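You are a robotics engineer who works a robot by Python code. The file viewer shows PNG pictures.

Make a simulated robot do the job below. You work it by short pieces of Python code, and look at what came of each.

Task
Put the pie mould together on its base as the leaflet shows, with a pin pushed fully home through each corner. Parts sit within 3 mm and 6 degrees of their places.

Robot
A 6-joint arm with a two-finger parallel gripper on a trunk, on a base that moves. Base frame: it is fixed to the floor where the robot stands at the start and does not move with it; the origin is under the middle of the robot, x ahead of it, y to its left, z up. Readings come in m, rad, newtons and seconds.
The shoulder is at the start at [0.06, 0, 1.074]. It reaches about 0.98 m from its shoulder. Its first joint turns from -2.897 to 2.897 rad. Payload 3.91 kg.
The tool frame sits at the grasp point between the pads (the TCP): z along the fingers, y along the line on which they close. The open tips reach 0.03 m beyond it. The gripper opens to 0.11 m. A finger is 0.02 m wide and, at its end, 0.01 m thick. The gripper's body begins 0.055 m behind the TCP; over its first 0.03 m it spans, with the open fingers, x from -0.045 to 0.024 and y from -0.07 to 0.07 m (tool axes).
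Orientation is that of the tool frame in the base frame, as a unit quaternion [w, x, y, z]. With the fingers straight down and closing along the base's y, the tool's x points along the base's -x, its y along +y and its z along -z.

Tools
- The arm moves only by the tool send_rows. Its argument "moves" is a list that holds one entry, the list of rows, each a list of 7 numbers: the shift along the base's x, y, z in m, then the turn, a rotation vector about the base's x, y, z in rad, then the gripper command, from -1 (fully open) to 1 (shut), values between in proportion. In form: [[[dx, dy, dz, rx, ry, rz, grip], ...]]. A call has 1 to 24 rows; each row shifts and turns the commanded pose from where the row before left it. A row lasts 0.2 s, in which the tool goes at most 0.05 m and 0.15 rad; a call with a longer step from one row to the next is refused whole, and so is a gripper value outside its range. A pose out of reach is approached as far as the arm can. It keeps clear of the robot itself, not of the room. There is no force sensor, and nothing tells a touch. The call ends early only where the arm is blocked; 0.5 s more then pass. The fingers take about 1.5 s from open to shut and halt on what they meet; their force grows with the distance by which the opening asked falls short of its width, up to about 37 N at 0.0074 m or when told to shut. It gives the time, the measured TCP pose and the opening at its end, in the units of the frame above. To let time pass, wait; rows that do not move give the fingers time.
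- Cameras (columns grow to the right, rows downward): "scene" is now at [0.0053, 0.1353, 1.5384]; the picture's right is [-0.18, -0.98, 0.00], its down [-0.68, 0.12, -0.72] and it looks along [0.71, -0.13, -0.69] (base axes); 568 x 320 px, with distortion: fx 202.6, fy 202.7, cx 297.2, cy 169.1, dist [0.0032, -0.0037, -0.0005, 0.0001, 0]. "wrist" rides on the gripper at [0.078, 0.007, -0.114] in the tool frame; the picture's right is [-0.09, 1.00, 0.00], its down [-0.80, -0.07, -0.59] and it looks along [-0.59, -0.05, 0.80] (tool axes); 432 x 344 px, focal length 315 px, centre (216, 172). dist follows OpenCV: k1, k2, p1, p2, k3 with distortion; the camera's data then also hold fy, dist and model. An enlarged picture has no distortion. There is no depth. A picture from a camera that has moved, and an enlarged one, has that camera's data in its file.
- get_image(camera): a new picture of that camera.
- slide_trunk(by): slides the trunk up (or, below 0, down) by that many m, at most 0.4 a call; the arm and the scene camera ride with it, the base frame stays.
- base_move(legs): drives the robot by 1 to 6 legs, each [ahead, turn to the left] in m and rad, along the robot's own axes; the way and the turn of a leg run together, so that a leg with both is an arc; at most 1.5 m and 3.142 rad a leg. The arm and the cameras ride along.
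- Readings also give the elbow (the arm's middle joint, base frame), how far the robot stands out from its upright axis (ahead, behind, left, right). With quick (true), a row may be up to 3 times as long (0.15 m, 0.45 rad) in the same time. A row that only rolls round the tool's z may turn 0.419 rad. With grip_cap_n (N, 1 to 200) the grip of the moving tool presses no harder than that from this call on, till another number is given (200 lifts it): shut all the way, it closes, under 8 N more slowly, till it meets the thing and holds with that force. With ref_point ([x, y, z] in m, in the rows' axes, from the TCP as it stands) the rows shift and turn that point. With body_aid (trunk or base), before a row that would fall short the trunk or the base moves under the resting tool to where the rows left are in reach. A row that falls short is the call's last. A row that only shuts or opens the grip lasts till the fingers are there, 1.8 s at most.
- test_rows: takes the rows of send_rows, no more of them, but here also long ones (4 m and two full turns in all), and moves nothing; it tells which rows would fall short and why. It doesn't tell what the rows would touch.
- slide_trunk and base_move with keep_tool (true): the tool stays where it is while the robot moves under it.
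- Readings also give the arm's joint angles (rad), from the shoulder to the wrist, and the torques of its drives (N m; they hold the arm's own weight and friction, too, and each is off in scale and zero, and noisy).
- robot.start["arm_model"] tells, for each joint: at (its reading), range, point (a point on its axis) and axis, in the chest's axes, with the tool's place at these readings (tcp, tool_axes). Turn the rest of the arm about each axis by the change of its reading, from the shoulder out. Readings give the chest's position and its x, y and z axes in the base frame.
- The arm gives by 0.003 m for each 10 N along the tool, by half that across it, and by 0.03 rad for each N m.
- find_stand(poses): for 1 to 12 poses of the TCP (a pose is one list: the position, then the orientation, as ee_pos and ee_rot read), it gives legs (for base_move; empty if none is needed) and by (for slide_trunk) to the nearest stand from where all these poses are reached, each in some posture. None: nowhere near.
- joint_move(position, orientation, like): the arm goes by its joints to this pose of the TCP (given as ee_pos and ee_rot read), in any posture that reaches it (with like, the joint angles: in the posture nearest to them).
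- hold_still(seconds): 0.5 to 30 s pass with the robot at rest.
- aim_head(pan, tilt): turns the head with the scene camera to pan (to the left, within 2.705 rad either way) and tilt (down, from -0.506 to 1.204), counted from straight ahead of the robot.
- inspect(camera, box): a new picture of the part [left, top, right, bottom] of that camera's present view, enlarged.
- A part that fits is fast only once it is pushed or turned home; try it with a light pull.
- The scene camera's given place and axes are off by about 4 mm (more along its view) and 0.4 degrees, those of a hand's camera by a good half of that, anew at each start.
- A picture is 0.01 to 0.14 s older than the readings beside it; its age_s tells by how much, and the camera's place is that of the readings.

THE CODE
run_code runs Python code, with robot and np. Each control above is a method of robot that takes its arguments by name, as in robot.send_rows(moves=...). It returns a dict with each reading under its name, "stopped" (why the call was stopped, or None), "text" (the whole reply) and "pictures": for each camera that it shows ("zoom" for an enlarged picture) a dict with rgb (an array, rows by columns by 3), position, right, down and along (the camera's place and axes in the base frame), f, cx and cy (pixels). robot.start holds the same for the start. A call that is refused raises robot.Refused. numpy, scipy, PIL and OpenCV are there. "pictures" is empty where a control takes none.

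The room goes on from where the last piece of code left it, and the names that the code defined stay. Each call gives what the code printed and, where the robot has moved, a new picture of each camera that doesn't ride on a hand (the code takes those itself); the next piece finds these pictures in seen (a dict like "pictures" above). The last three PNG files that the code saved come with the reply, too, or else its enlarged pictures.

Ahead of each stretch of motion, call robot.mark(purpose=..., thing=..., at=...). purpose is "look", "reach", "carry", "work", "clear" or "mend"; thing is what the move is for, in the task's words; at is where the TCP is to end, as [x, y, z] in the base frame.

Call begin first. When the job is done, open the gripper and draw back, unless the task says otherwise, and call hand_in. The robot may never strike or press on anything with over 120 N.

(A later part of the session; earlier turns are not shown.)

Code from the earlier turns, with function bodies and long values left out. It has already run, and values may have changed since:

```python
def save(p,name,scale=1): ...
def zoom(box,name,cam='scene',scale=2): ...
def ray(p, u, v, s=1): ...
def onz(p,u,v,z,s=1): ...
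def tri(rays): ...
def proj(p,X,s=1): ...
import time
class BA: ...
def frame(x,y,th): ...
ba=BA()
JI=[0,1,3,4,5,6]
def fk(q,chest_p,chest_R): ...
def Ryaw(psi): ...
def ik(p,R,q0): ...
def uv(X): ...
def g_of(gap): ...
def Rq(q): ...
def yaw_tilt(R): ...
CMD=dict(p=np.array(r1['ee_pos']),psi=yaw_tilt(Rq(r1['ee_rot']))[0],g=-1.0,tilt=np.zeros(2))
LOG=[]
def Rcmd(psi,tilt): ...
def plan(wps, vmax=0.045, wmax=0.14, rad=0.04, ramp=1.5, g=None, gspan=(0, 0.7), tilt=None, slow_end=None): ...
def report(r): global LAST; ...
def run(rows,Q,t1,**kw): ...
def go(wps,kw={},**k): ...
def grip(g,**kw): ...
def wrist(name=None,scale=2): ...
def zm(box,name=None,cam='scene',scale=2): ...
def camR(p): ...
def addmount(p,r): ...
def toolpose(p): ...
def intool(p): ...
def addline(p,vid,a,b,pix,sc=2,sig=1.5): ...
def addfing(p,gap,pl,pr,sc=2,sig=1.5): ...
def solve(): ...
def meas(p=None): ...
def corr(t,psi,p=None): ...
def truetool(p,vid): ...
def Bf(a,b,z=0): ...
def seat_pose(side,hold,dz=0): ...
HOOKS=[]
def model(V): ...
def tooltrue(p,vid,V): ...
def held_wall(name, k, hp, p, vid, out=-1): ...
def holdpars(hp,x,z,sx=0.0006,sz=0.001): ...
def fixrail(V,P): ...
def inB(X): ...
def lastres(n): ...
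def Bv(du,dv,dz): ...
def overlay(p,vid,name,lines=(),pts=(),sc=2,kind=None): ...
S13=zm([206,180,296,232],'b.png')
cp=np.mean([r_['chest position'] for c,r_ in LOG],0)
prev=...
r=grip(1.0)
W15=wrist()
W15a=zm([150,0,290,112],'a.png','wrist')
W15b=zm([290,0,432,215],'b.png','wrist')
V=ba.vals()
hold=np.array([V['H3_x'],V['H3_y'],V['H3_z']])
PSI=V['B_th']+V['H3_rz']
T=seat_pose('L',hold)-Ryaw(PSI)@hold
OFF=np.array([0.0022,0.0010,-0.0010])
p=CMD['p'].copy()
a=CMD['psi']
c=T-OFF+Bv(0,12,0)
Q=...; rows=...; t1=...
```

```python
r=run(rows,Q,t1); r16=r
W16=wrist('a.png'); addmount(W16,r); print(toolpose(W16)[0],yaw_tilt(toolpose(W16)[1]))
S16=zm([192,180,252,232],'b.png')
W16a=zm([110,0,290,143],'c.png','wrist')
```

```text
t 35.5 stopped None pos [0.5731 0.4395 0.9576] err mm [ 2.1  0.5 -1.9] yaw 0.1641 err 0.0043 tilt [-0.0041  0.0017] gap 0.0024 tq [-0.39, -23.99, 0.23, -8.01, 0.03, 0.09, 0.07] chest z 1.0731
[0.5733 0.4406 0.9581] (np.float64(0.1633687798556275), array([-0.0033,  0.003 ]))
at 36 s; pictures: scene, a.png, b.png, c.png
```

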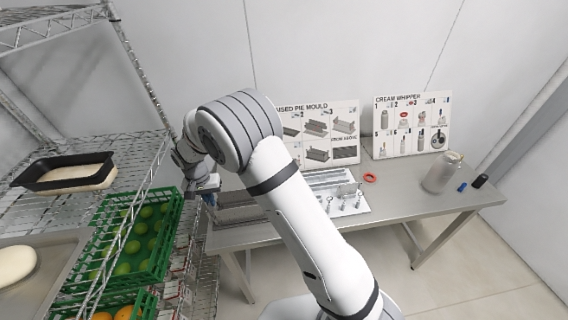

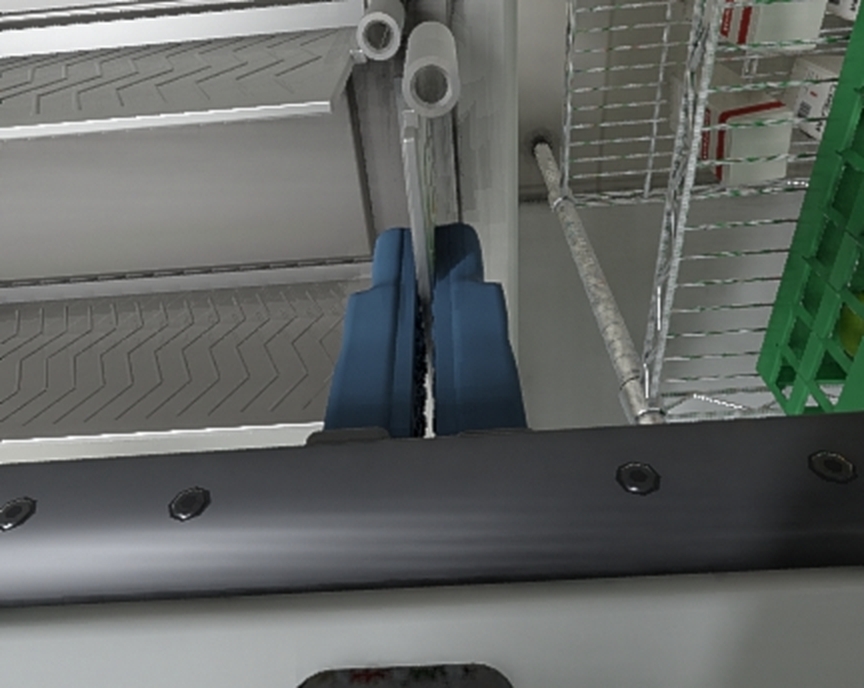

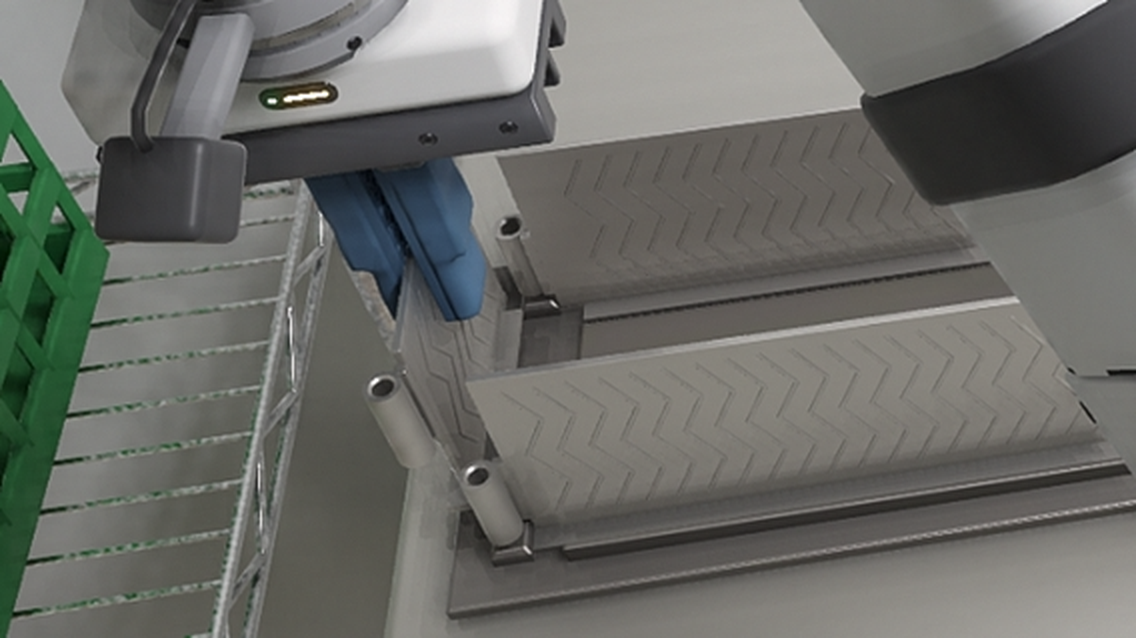

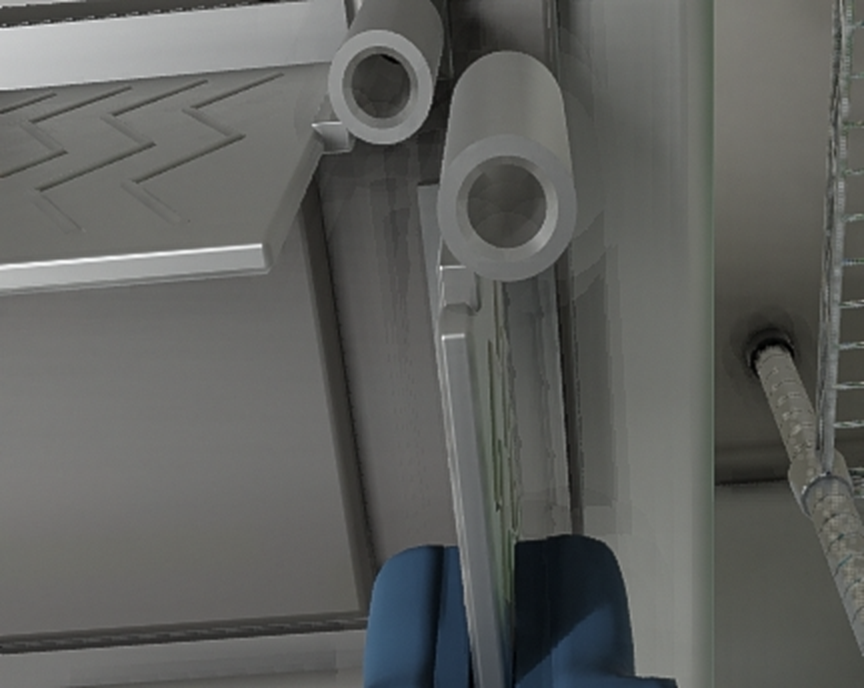

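```python
PLACED={}
def placed_hook(V,P):
    F=frame(V['B_x'],V['B_y'],V['B_th']); zb=V['zt']+V['g_bt']
    for n,(side,k) in PLACED.items():
        th={'N':0,'F':np.pi,'L':-np.pi/2,'R':np.pi/2}[side]
        d=(V['g_Ek'] if k=='L' else V['g_Lk'])-V['g_off']
        G=frame(-d*np.cos(th)+V[n+'_du'],-d*np.sin(th)+V[n+'_dv'],th+V[n+'_th'])
        for sg in (1,-1):
            kk=G(-V['g_off'],sg*V[f'g_{k}k'],0); tp=G(0,sg*(V[f'g_{k}k']-V['g_gap']),0)
            c=('F' if kk[0]>0 else 'N')+('L' if kk[1]>0 else 'R')
            P[f'{n}k{c}']=F(kk[0],kk[1],zb+V[f'g_{k}kz']+V[n+'_dz']); P[f'{n}t{c}']=F(tp[0],tp[1],zb+V['g_H']+V[n+'_dz'])
HOOKS.append(placed_hook)
def place(n,side,k,du=0,dv=0,sz=0.0003):
    PLACED[n]=(side,k); ba.par(n+'_du',du,.001);ba.par(n+'_dv',dv,.001);ba.par(n+'_th',0,.005 if k=='L' else .015);ba.par(n+'_dz',0,sz)
place('MF','F','L',.0007);place('MN','N','L')
ba.view('S13','scene',sp=0.0005);ba.view('S16','scene',sp=0.0005);ba.view('W16','wrist',sp=0.0008)
held_wall('c16','E','H3',W16,'W16',out=1)
ba.add(S13,'S13',dict(MFtFL=(141,157),MFtFR=(915,54),MFkFL=(154,226),MFkFR=(941,116),MNtNL=(110,379),MNtNR=(948,257),MNkNL=(121,475),MNkNR=(980,344),bNL=(91,612),bNR=(1053,459),kNRnl=(968,436),kNRnr=(1006,432),kNLnl=(137,565)))
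ba.add(S16,'S16',dict(MFtFL=(496,158),MFkFL=(510,225),MNtNL=(466,383),MNkNL=(477,475),c16kp=(382,387),bNL=(447,611),kNLnl=(493,567),kNLnr=(533,561)))
ba.add(W16a,'W16',dict(MNkNL=(381,87),MNtNL=(267,258),c16kp=(507,207),pFL=(357,610)),sig=2)
n0=len(ba.extra)
addline(W16a,'W16','pNL','pFL',[(300,210)],sig=2); addline(W16a,'W16','MNtNL','MNtNR',[(0,277)],sig=2); addline(W16,'W16','MFtFL','MFtFR',[(0,441),(320,425)],sig=1.5)
t0=time.time();ba.solve(False); V=ba.vals(); P=model(V); print(time.time()-t0); ba.show(['B_','MF','MN','H3','W16']); lastres(3); print([np.round(f(V,P),1).tolist() for f in ba.extra[n0:]])
for k in ['c16bp','c16bm','c16kp','c16km','MNkNL','MFkFL','MNkNR','MFkFR']: print(k,inB(P[k]))
tt,Rt=tooltrue(W16,'W16',V); print(tt,tt-CMD['p'])
```

```text
19.009517431259155
B_x=0.5920±0.0003; B_y=0.3071±0.0003; B_th=0.1580±0.0009; H3_x=0.0024±0.0003; H3_y=-0.0000±0.0001; H3_z=-0.0008±0.0009; H3_rx=-0.0001±0.0030; H3_ry=-0.0001±0.0033; H3_rz=0.0017±0.0027; MF_du=0.0001±0.0004; MF_dv=0.0002±0.0003; MF_th=-0.0019±0.0026; MF_dz=-0.0001±0.0003; MN_du=0.0002±0.0003; MN_dv=0.0005±0.0002; MN_th=-0.0004±0.0019; MN_dz=-0.0001±0.0003; W16_tx=0.0003±0.0005; W16_rx=0.0000±0.0005; W16_ty=0.0007±0.0005; W16_ry=-0.0002±0.0005; W16_tz=0.0003±0.0005; W16_rz=0.0001±0.0005
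S13 {'MFtFL': [-0.3, -1.5], 'MFtFR': [0.3, -2.5], 'MFkFL': [-0.5, 0.8], 'MFkFR': [0.8, 2.0], 'MNtNL': [-0.4, 1.1], 'MNtNR': [-0.3, 0.1], 'MNkNL': [0.3, -1.0], 'MNkNR': [-1.1, 0.0], 'bNL': [-0.8, -0.7], 'bNR': [-1.0, -0.2], 'kNRnl': [2.2, 0.9], 'kNRnr': [0.4, -0.8], 'kNLnl': [1.4, 2.2]}
S16 {'MFtFL': [0.6, -2.0], 'MFkFL': [-0.7, 2.3], 'MNtNL': [-0.5, -2.4], 'MNkNL': [0.2, -0.5], 'c16kp': [-0.0, 0.0], 'bNL': [-0.9, 0.9], 'kNLnl': [1.2, 0.8], 'kNLnr': [0.7, 0.6]}
W16 {'MNkNL': [-1.1, 1.8], 'MNtNL': [-0.1, -2.7], 'c16kp': [-0.5, 0.6], 'pFL': [4.7, 2.2]}
[[-0.3], [-0.0], [0.6, -0.5]]
c16bp [-38.809 134.924  13.256]
c16bm [ 39.4    135.2191  13.0032]
c16kp [-45.5538 139.5533  87.2659]
c16km [ 46.588  139.901   86.9681]
MNkNL [-45.8214 126.7974  40.0268]
MFkFL [ 46.3619 126.5234  40.0168]
MNkNR [ -45.9142 -125.8741   40.0268]
MFkFR [  45.8811 -126.1476   40.0168]
[0.5736 0.4412 0.9585] [ 0.0026  0.0022 -0.001 ]
at 36 s; pictures: none, as the robot has not moved
```

```python
p=CMD['p'].copy(); a=CMD['psi']-0.003
rows,Q,t1=plan([(p+Bv(-0.2,-11.6,-3),a),(p+Bv(-0.2,-11.6,-13.8),a)],vmax=0.005,rad=0.002,ramp=1)
print(np.round((Q[:,:3]-p)*1000,1))
r=run(rows,Q,t1); r17=r
W17=wrist(); addmount(W17,r); print(toolpose(W17)[0],yaw_tilt(toolpose(W17)[1]))
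S17=zm([198,184,252,228],'a.png')
W17a=zm([110,0,290,143],'b.png','wrist')
```

```text
[[  0.    0.    0. ]
 [  0.3  -1.8  -0.5]
 [  0.9  -6.2  -1.6]
 [  1.5 -10.6  -3. ]
 [  1.6 -11.5  -7.3]
 [  1.6 -11.5 -11.9]
 [  1.6 -11.5 -13.8]]
t 37.0 stopped None pos [0.5751 0.4288 0.9434] err mm [ 2.5  1.3 -2.3] yaw 0.1601 err 0.0033 tilt [-0.0061  0.0015] gap 0.0024 tq [-0.95, -22.3, 0.27, -8.0, 0.19, -0.37, 0.0] chest z 1.0731
[0.5751 0.4286 0.9462] (np.float64(0.16131082103599098), array([-0.007 ,  0.0017]))
at 37 s; pictures: scene, a.png, b.png
```

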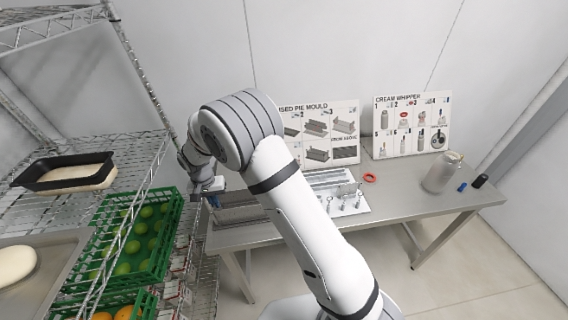

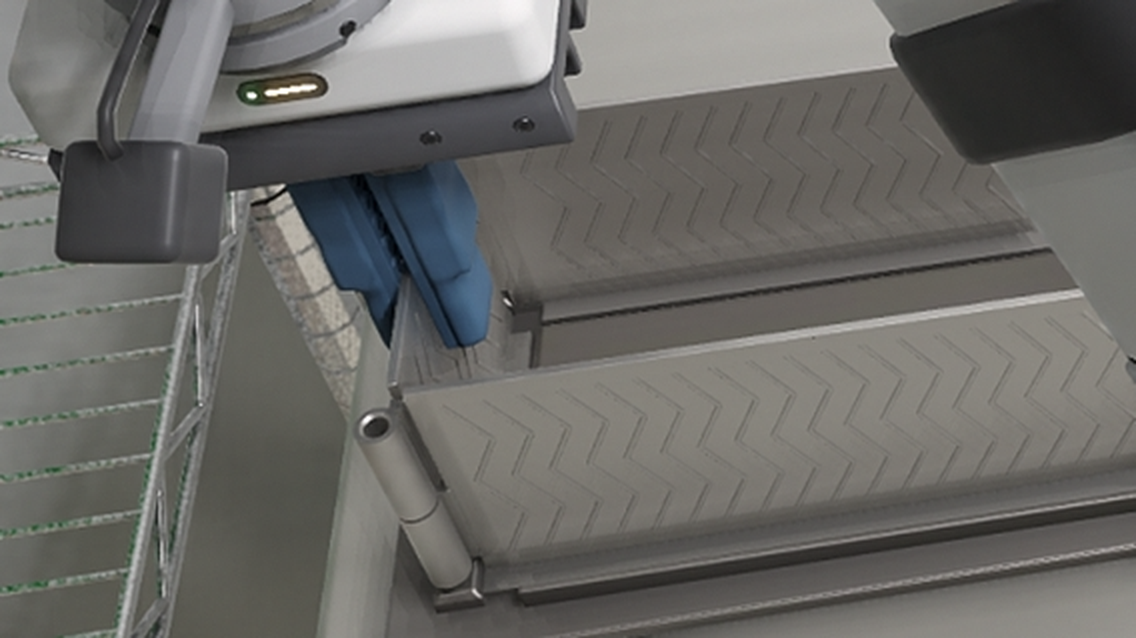

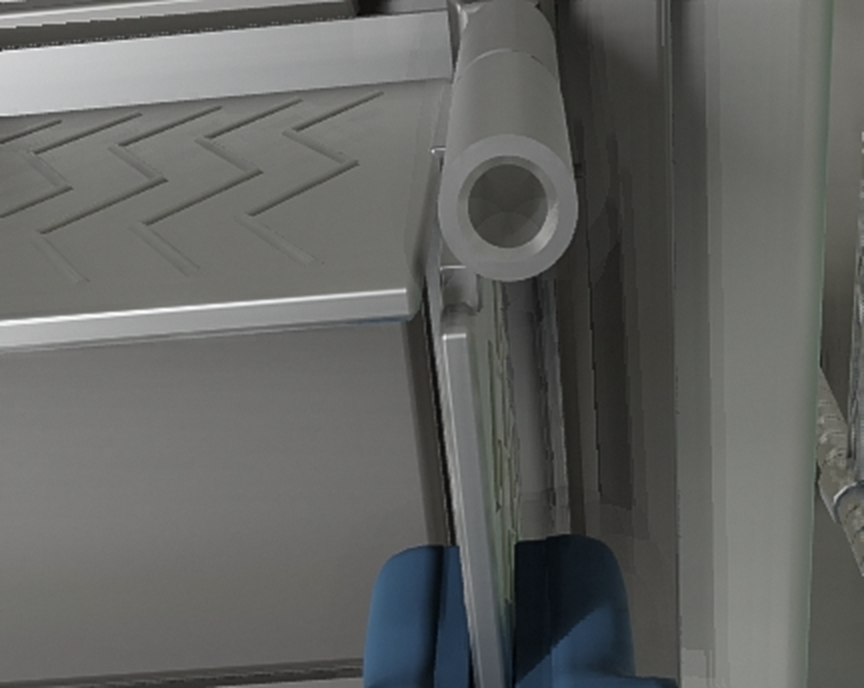

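```python
OFF=np.array([0.0026,0.0,-0.0010])
ztop=V['zt']+V['g_rack']+V['g_H']
T4=np.array([V['E2_x'],V['E2_y'],ztop-0.001]); PSI=V['E2_th']+0.001-np.pi/2
p=CMD['p'].copy(); a=CMD['psi']
robot.mark(purpose='clear',thing='first end wall',at=(p+[0,0,0.07]).tolist())
grip(g_of(0.035))
robot.mark(purpose='reach',thing='second end wall',at=T4.tolist())
r=go([(p+[0,0,0.085],a),(T4-OFF+[0,0,0.075],PSI-0.002)],rad=0.04,wmax=0.145)
W18=wrist('a.png'); addmount(W18,r); r18=r; print(T4,toolpose(W18)[0],yaw_tilt(toolpose(W18)[1]))
S18=zm([206,180,296,232],'b.png')
```

```text
t 38.0 stopped None pos [0.5755 0.4286 0.9448] err mm [ 2.9  1.1 -0.9] yaw 0.1641 err 0.0073 tilt [0.002  0.0002] gap 0.0351 tq [0.23, -23.46, -0.08, -7.17, 0.09, 0.06, -0.02] chest z 1.0731
15 rows
t 41.5 stopped None pos [ 0.6482 -0.079   1.0239] err mm [ 3.9  0.4 -0.6] yaw -1.4136 err 0.0044 tilt [0.0011 0.0043] gap 0.0351 tq [-0.26, -17.55, 0.07, -7.21, 0.0, 0.01, 0.04] chest z 1.0731
[ 0.6469 -0.0794  0.9485] [ 0.6478 -0.078   1.0253] (np.float64(-1.4143306524302488), array([0.001 , 0.0052]))
at 42 s; pictures: scene, a.png, b.png
```

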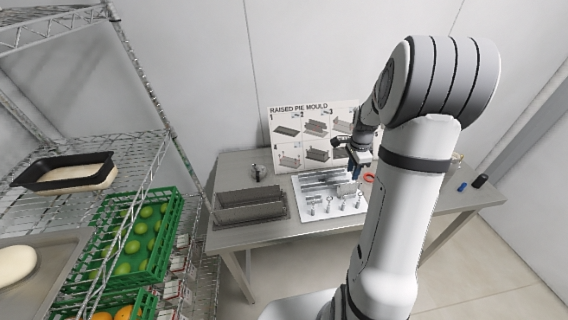

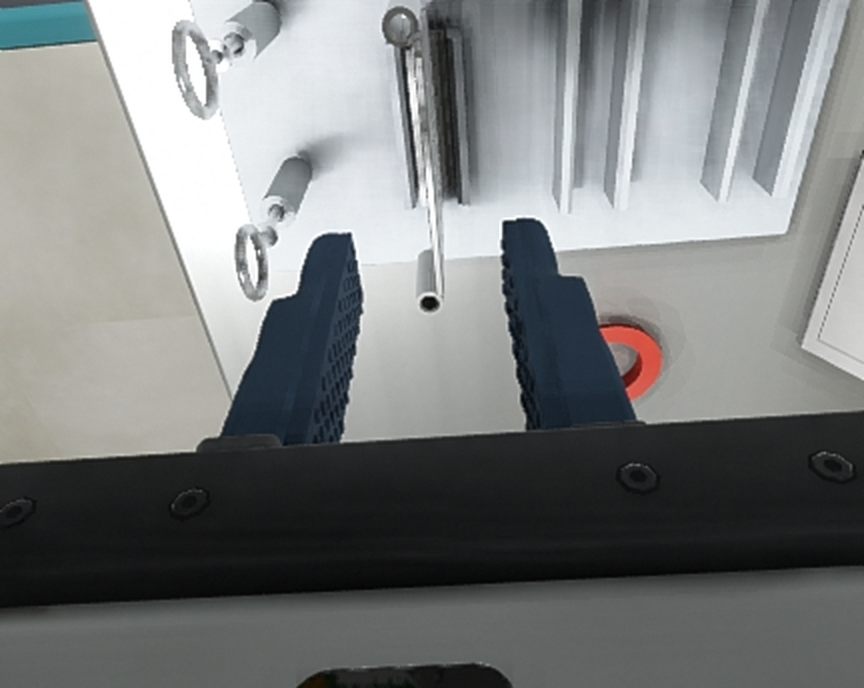

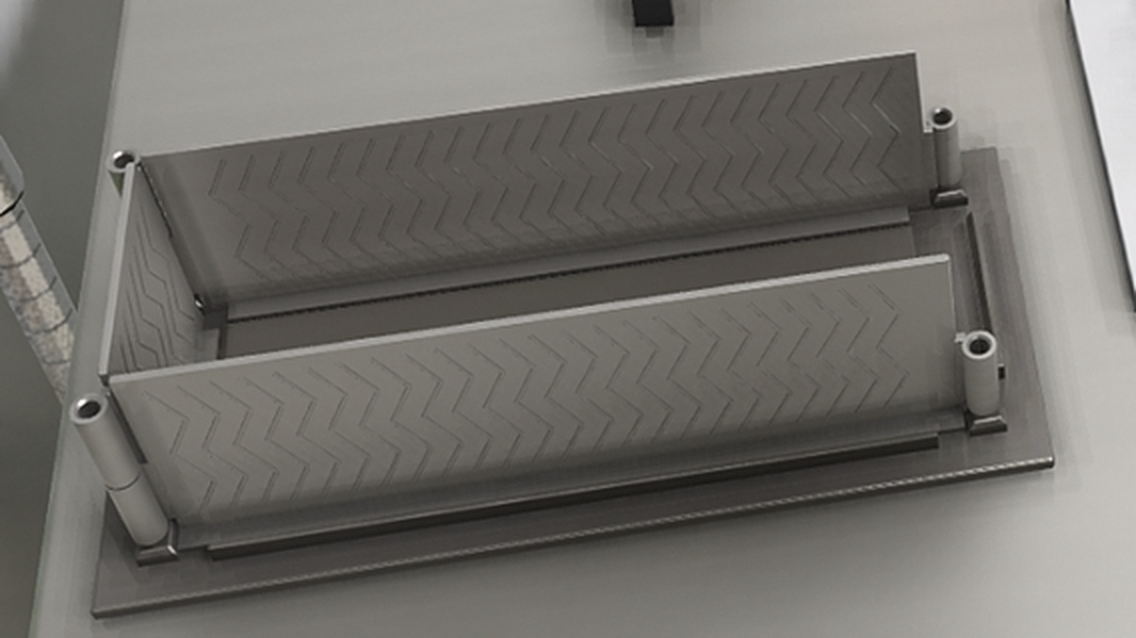

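```python
W18a=zm([160,0,270,88],'a.png','wrist')
W18b=zm([160,100,280,195],'b.png','wrist')
W18c=zm([60,0,180,155],'c.png','wrist')
```

```text
at 42 s; pictures: a.png, b.png, c.png
```

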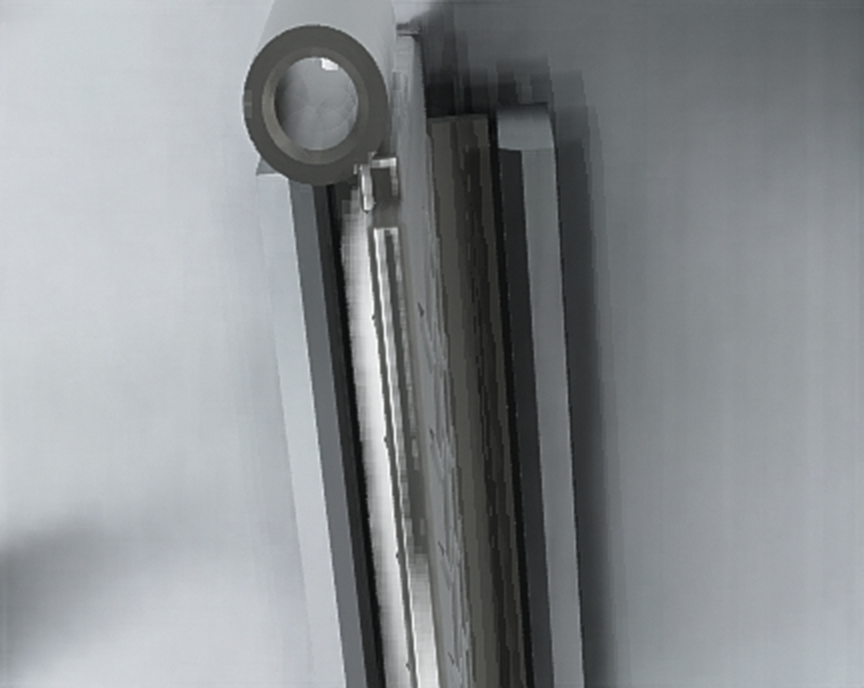

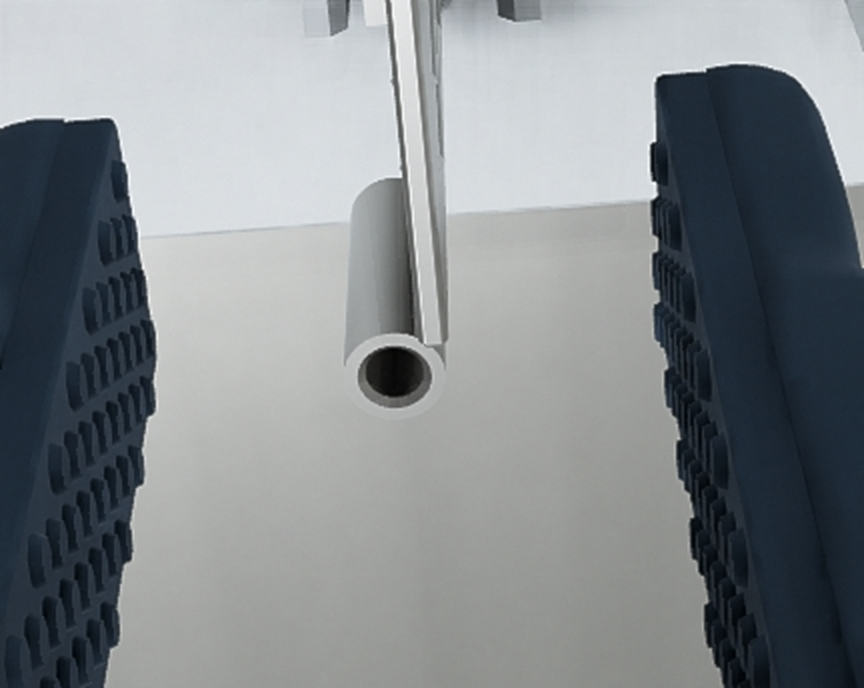

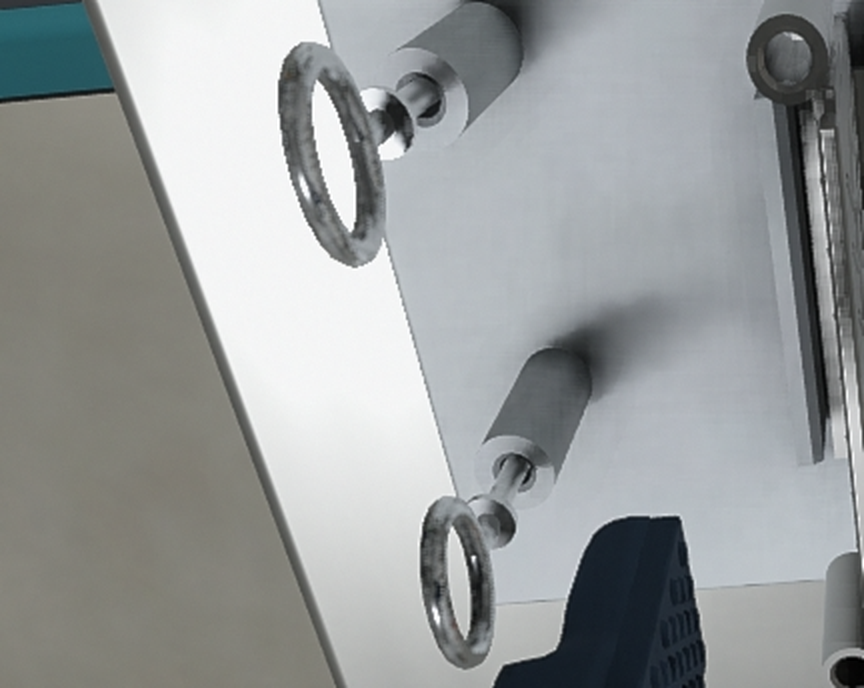

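```python
ba.view('W18','wrist',sp=0.0008)
ba.add(W18a,'W18',dict(E2kl=(316,105),E2tl=(387,225)),sig=2)
ba.add(W18b,'W18',dict(E2kr=(394,376),E2tr=(433,345)),sig=2)
ba.add(W18c,'W18',dict(h3=(425,97),h4=(514,473)),sig=2)
ba.solve(False); V=ba.vals(); P=model(V); ba.show(['E2','W18']); lastres(3)
tt,Rt=tooltrue(W18,'W18',V); print(tt,tt-CMD['p'])
ztop=V['zt']+V['g_rack']+V['g_H']
T4=np.array([V['E2_x'],V['E2_y'],ztop-0.001]); PSI=V['E2_th']-np.pi/2
e=0.6*(tt-CMD['p'])+0.4*OFF
r=go([(T4-e,PSI-0.003)],g=g_of(0.02),vmax=0.03)
W19=wrist(); addmount(W19,r); r19=r; print(T4,toolpose(W19)[0],yaw_tilt(toolpose(W19)[1]))
W19a=zm([150,0,290,112],'a.png','wrist')
W19b=zm([0,0,140,215],'b.png','wrist')
```

```text
E2_x=0.6470±0.0004; E2_y=-0.0794±0.0003; E2_th=0.1560±0.0019; E2_lean=-0.0001±0.0030; W18_tx=-0.0006±0.0003; W18_rx=-0.0001±0.0005; W18_ty=-0.0006±0.0004; W18_ry=0.0001±0.0005; W18_tz=0.0000±0.0004; W18_rz=-0.0000±0.0005
W18 {'E2kl': [1.1, 1.6], 'E2tl': [0.2, -1.9]}
W18 {'E2kr': [-0.5, 1.1], 'E2tr': [-0.8, -1.1]}
W18 {'h3': [-2.8, 2.2], 'h4': [1.4, -1.1]}
[ 0.6472 -0.0786  1.0253] [0.0029 0.0008 0.0008]
5 rows
t 43.0 stopped None pos [ 0.646  -0.0793  0.948 ] err mm [ 1.8  0.6 -0.4] yaw -1.4123 err 0.0055 tilt [-0.0011 -0.0043] gap 0.0203 tq [-0.16, -17.77, 0.33, -6.18, 0.04, 0.01, 0.02] chest z 1.0731
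[ 0.647  -0.0794  0.9485] [ 0.6457 -0.079   0.9484] (np.float64(-1.414886205216658), array([-0.0007, -0.0044]))
at 43 s; pictures: scene, a.png, b.png
```

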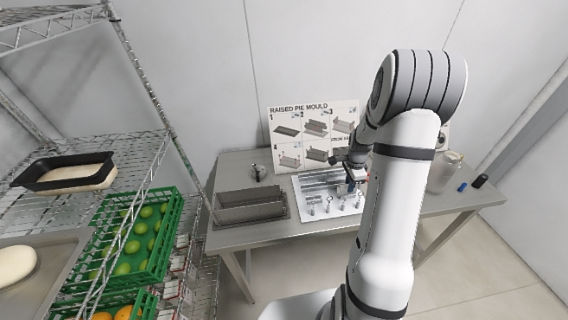

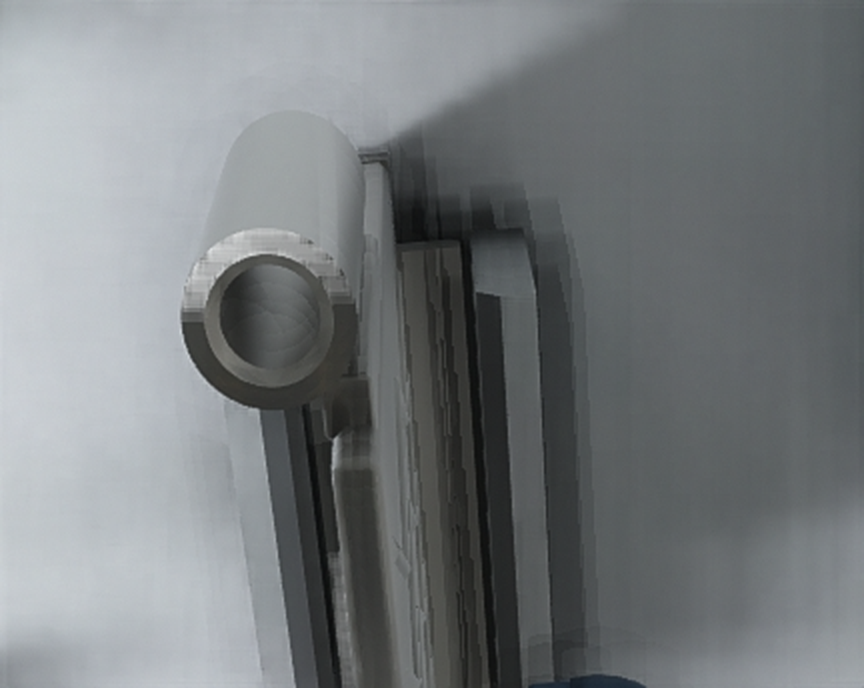

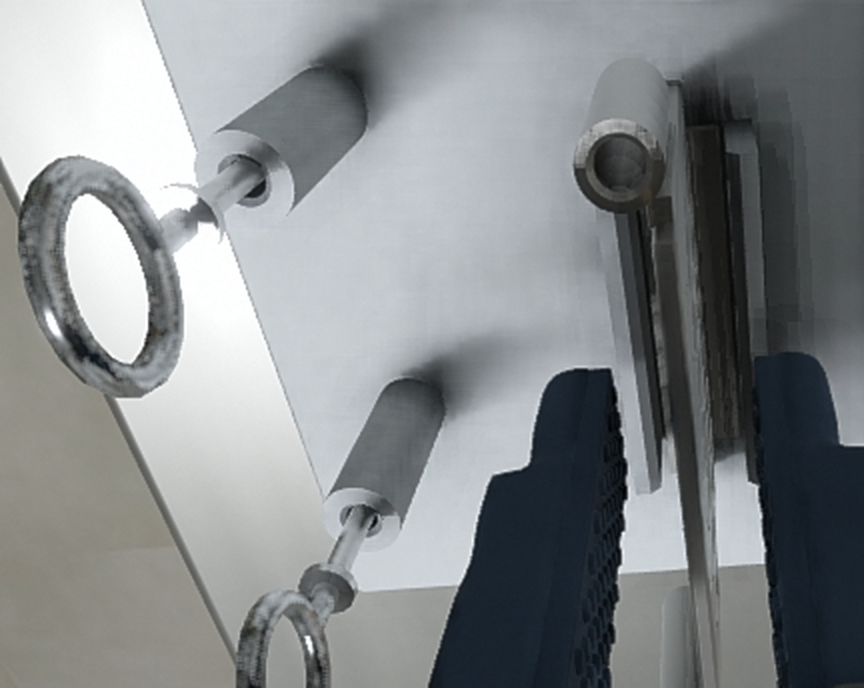

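```python
r=grip(1.0); r20=r
W20=wrist(); addmount(W20,r); print(toolpose(W20)[0],yaw_tilt(toolpose(W20)[1]))
W20a=zm([150,0,290,112],'a.png','wrist')
W20b=zm([0,0,140,215],'b.png','wrist')
```

```text
t 43.8 stopped None pos [ 0.6461 -0.0787  0.9465] err mm [ 1.9  1.2 -1.9] yaw -1.4123 err 0.0055 tilt [-0.0011 -0.0043] gap 0.0024 tq [0.3, -18.59, -0.04, -6.69, 0.09, 0.03, -0.01] chest z 1.0731
[ 0.6461 -0.0789  0.9477] (np.float64(-1.4137369031582456), array([ 0.0001, -0.0029]))
at 44 s; pictures: scene, a.png, b.png
```

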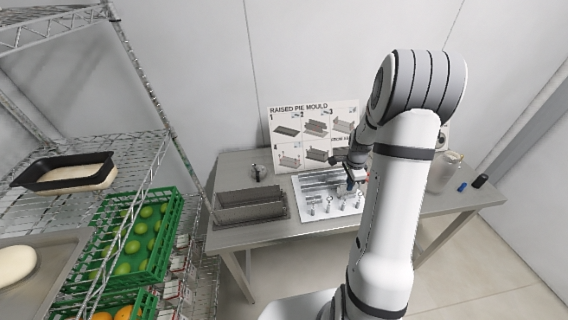

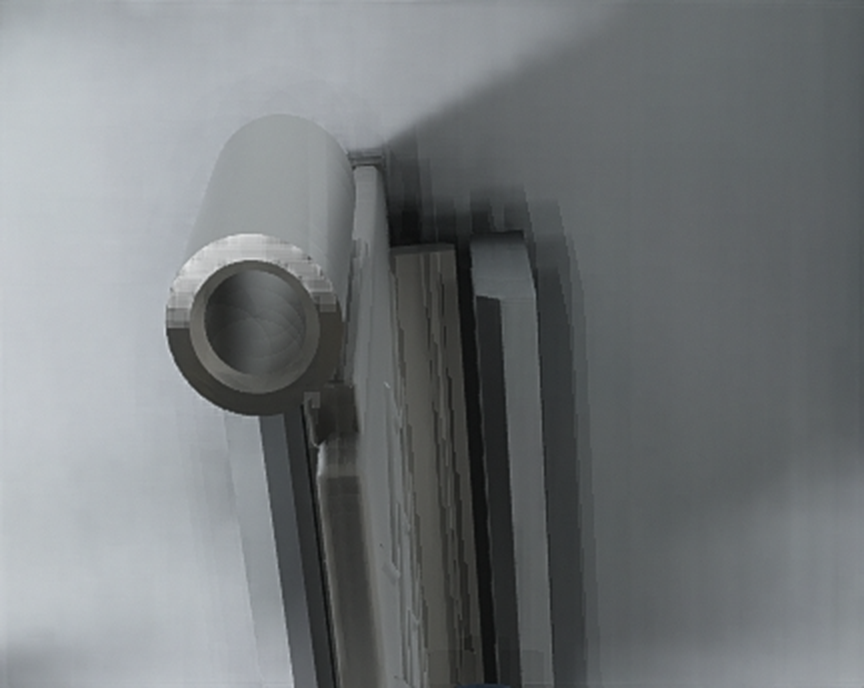

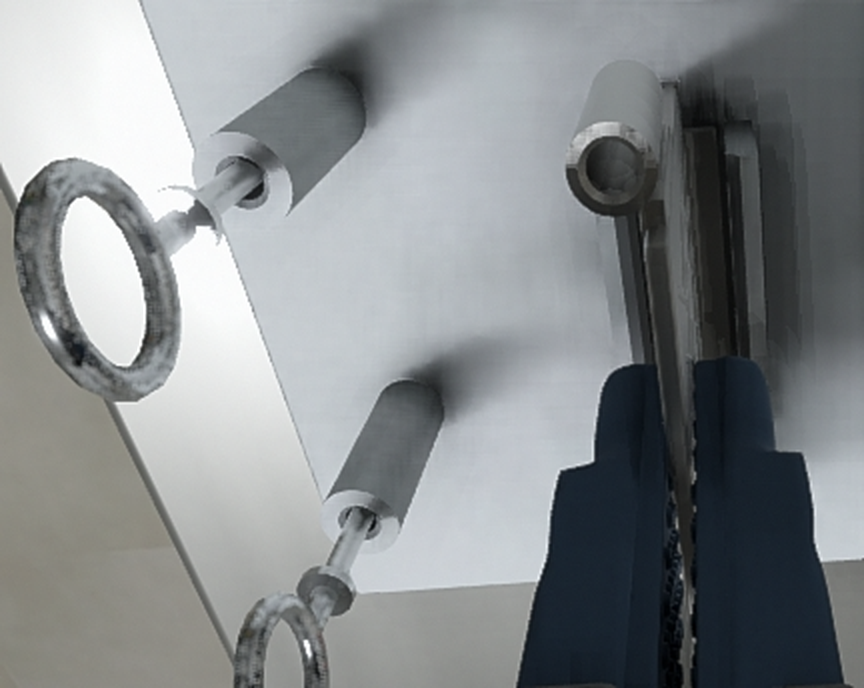

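```python
ba.view('W20','wrist',sp=0.0007)
holdpars('H4',0.0,-0.0015,sx=0.003,sz=0.003)
held_wall('d20','E','H4',W20,'W20',out=-1)
ba.add(W20a,'W20',dict(d20kp=(255,325),d20tp=(338,474)),sig=2)
ba.add(W20b,'W20',dict(h3=(242,183),h4=(360,522)),sig=2)
ba.extra.append(lambda V,P: np.r_[(P['d20kp']-P['E2kl'])[1:]/0.0004,(P['d20km']-P['E2kr'])[2]/0.0004])
ba.solve(False); V=ba.vals(); P=model(V); ba.show(['H4','W20']); lastres(2)
hold=np.array([V['H4_x'],V['H4_y'],V['H4_z']])
PSI=V['B_th']+V['H4_rz']
T=seat_pose('R',hold)-Ryaw(PSI)@hold; print(T,PSI)
OFF=np.array([0.0025,0.0008,-0.0010])
p=CMD['p'].copy(); a=CMD['psi']; c=T-OFF+Bv(0,-12,0); ps=PSI-0.004
robot.mark(purpose='carry',thing='second end wall',at=T.tolist())
rows,Q,t1=plan([(p+[0,0,0.12],a),(np.r_[c[:2],p[2]+0.115],ps),(c+[0,0,0.013],ps)],rad=[0.03,0.03],vmax=0.042,wmax=0.145,slow_end=(0.01,0.012))
print(len(rows),np.round(Q[:6],3),np.round(Q[-9:],3))
r=run(rows,Q,t1); r21=r
W21=wrist(); addmount(W21,r); print(toolpose(W21)[0],yaw_tilt(toolpose(W21)[1]))
S21=zm([250,180,310,228],'a.png')
W21a=zm([150,0,330,143],'b.png','wrist')
W21b=zm([230,100,400,235],'c.png','wrist')
```

```text
W20_tx=0.0002±0.0004; W20_rx=-0.0000±0.0005; W20_ty=-0.0004±0.0004; W20_ry=-0.0001±0.0005; W20_tz=-0.0000±0.0005; W20_rz=0.0000±0.0005; H4_x=-0.0000±0.0003; H4_y=-0.0001±0.0001; H4_z=-0.0019±0.0009; H4_rx=-0.0004±0.0030; H4_ry=0.0006±0.0033; H4_rz=0.0000±0.0027
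W20 {'d20kp': [-1.2, 2.3], 'd20tp': [1.7, -2.5]}
W20 {'h3': [0.5, -0.2], 'h4': [-0.3, 1.0]}
[0.6111 0.1869 0.9442] 0.1582400886954918
19 [[ 0.644 -0.08   0.948 -1.418]
 [ 0.644 -0.08   0.96  -1.418]
 [ 0.644 -0.08   0.995 -1.418]
 [ 0.644 -0.08   1.035 -1.418]
 [ 0.642 -0.066  1.065 -1.329]
 [ 0.639 -0.043  1.068 -1.189]] [[ 0.621  0.092  1.065 -0.351]
 [ 0.618  0.115  1.065 -0.212]
 [ 0.615  0.138  1.064 -0.072]
 [ 0.612  0.16   1.061  0.068]
 [ 0.611  0.174  1.03   0.154]
 [ 0.611  0.174  0.993  0.154]
 [ 0.611  0.174  0.972  0.154]
 [ 0.611  0.174  0.962  0.154]
 [ 0.611  0.174  0.958  0.154]]
t 48.1 stopped None pos [0.6133 0.1759 0.9556] err mm [ 2.8  1.7 -2.6] yaw 0.1542 err -0.0001 tilt [0.002  0.0002] gap 0.0024 tq [-0.08, -17.55, 0.0, -6.34, 0.05, 0.04, 0.06] chest z 1.0731
[0.6129 0.1753 0.958 ] (np.float64(0.15149109313249678), array([ 0.0009, -0.001 ]))
at 48 s; pictures: scene, a.png, b.png, c.png
```

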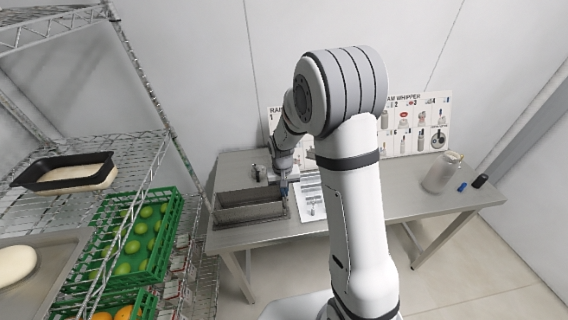

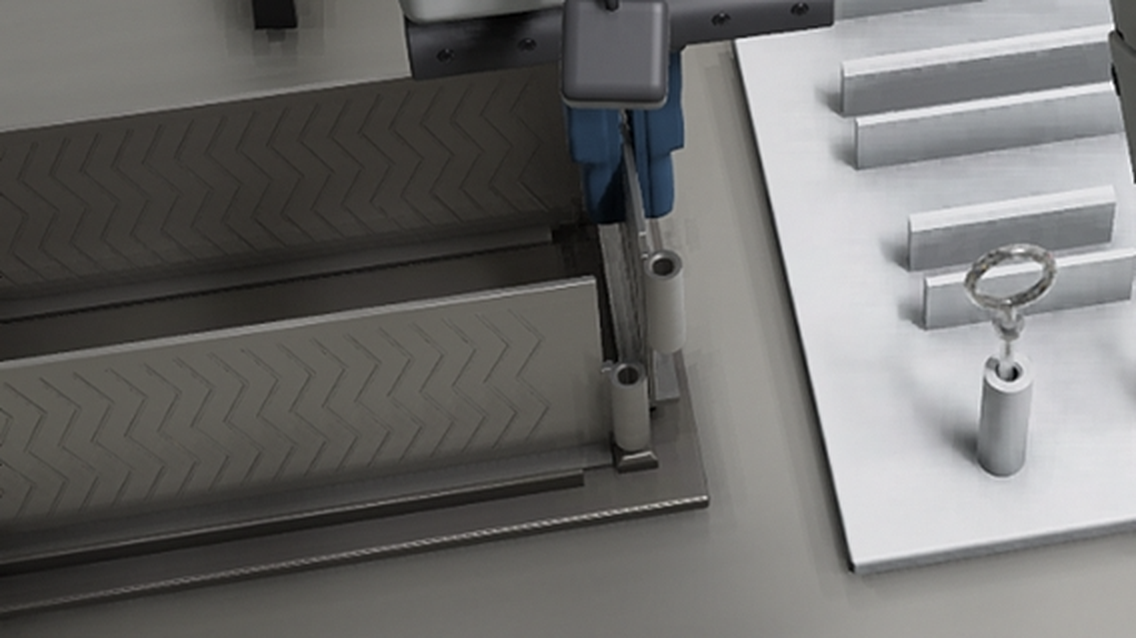

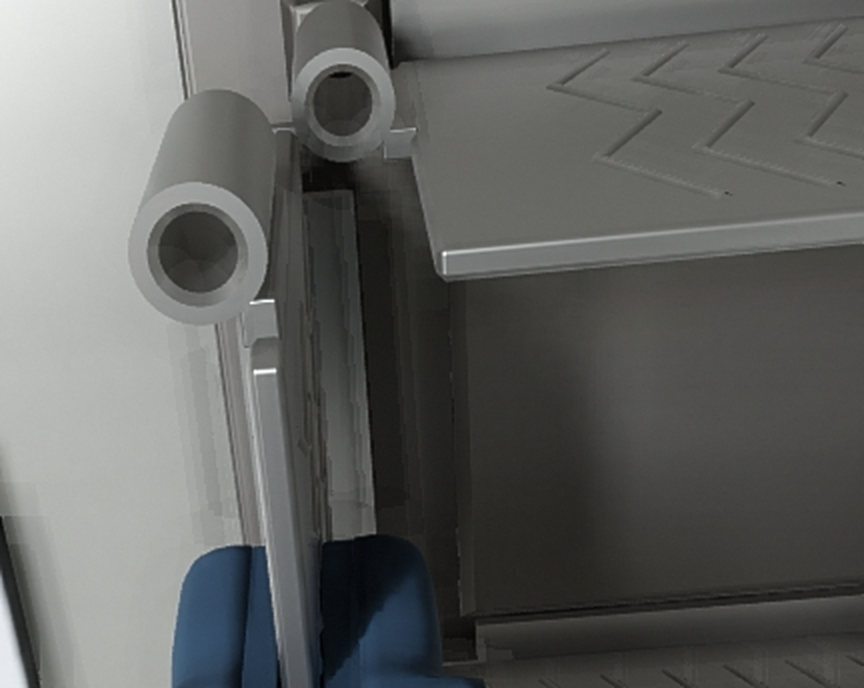

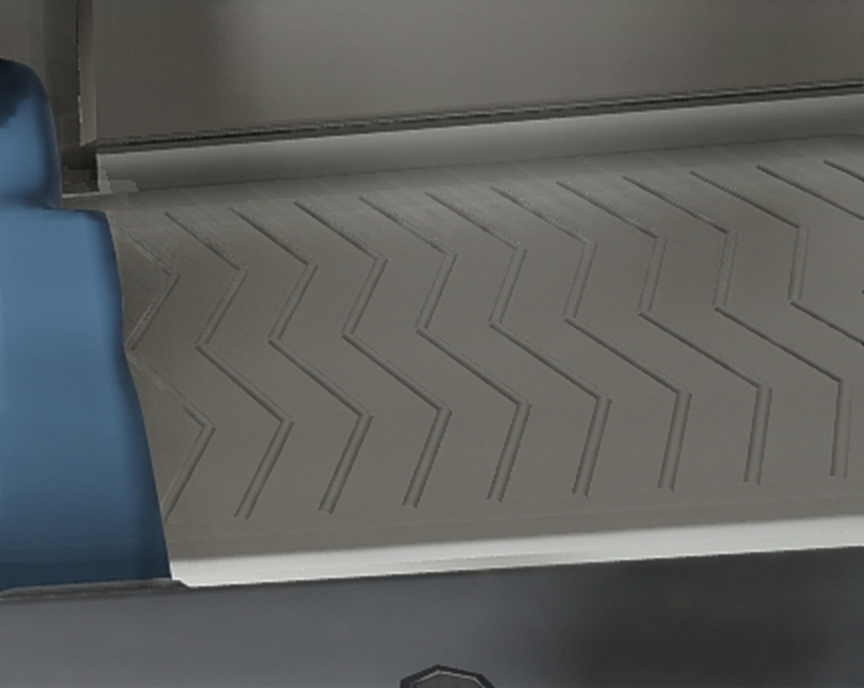

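```python
ba.view('S21','scene',sp=0.0005);ba.view('W21','wrist',sp=0.0009,sr=0.0008)
held_wall('d21','E','H4',W21,'W21',out=-1)
ba.add(S21,'S21',dict(MNtNR=(595,279),MNkNR=(628,374),d21kp=(664,265),bNR=(708,498),kNRnl=(616,474),kNRnr=(659,469),h1=(1008,372),rNL=(853,564)))
ba.add(W21a,'W21',dict(MNkNR=(343,104),MNtNR=(441,264),d21kp=(198,253),pFR=(474,612)),sig=2)
n0=len(ba.extra)
addline(W21a,'W21','MNtNL','MNtNR',[(864,228)],sig=2); addline(W21b,'W21','MFtFL','MFtFR',[(175,574),(864,531)],sig=3); addline(W21a,'W21','pNR','pFR',[(465,290)],sig=3)
ba.solve(False); V=ba.vals(); P=model(V); ba.show(['B_','MF','MN','H4','W21']); lastres(2); print([np.round(f(V,P),1).tolist() for f in ba.extra[n0:]])
for k in ['d21bp','d21bm','d21kp','d21km','MNkNR','MFkFR']: print(k,inB(P[k]))
tt,Rt=tooltrue(W21,'W21',V); print(tt,tt-CMD['p'])
```

```text
B_x=0.5920±0.0003; B_y=0.3071±0.0003; B_th=0.1580±0.0009; MF_du=0.0003±0.0004; MF_dv=0.0002±0.0003; MF_th=0.0003±0.0022; MF_dz=-0.0001±0.0003; MN_du=0.0001±0.0003; MN_dv=0.0006±0.0001; MN_th=-0.0019±0.0014; MN_dz=-0.0000±0.0003; H4_x=0.0001±0.0003; H4_y=-0.0000±0.0001; H4_z=-0.0022±0.0009; H4_rx=-0.0005±0.0030; H4_ry=0.0010±0.0033; H4_rz=0.0004±0.0026; W21_tx=-0.0000±0.0004; W21_rx=-0.0001±0.0007; W21_ty=0.0004±0.0003; W21_ry=-0.0001±0.0007; W21_tz=-0.0014±0.0007; W21_rz=0.0004±0.0008
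S21 {'MNtNR': [-0.5, 0.8], 'MNkNR': [0.4, 0.1], 'd21kp': [-0.9, 2.0], 'bNR': [-0.1, -0.3], 'kNRnl': [3.0, 0.0], 'kNRnr': [-0.5, -1.2], 'h1': [0.1, -0.7], 'rNL': [-0.4, -0.6]}
W21 {'MNkNR': [-1.5, 1.8], 'MNtNR': [0.3, 1.0], 'd21kp': [-1.2, 1.8], 'pFR': [2.9, -0.9]}
[[-0.8], [-0.3, -1.3], [0.6]]
d21bp [ -39.2714 -132.6922   12.4513]
d21bm [  38.8527 -133.1986   12.4615]
d21kp [ -46.3152 -137.1629   86.4626]
d21km [  45.8187 -137.76     86.4746]
MNkNR [ -46.2391 -125.7098   40.1569]
MFkFR [  46.3861 -126.0606   40.1366]
[0.6128 0.1757 0.9566] [ 0.0023  0.0015 -0.0016]
at 48 s; pictures: none, as the robot has not moved
```

```python
p=CMD['p'].copy(); a=CMD['psi']+0.002
rows,Q,t1=plan([(p+Bv(0.2,11.2,-2.5),a),(p+Bv(0.2,11.2,-13.4),a)],vmax=0.005,rad=0.002,ramp=1)
r=run(rows,Q,t1); r22=r
W22=wrist(); addmount(W22,r); print(toolpose(W22)[0],yaw_tilt(toolpose(W22)[1]))
S22=zm([255,185,305,225],'a.png')
W22a=zm([150,0,330,143],'b.png','wrist')
```

```text
t 49.6 stopped None pos [0.6105 0.1866 0.9436] err mm [ 1.5  1.3 -1.2] yaw 0.1542 err -0.0021 tilt [0.002  0.0002] gap 0.0024 tq [0.0, -18.46, 0.06, -5.91, 0.02, 0.21, 0.07] chest z 1.0731
[0.612  0.1872 0.9455] (np.float64(0.1542323871200539), array([ 0.0027, -0.0014]))
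at 50 s; pictures: scene, a.png, b.png
```

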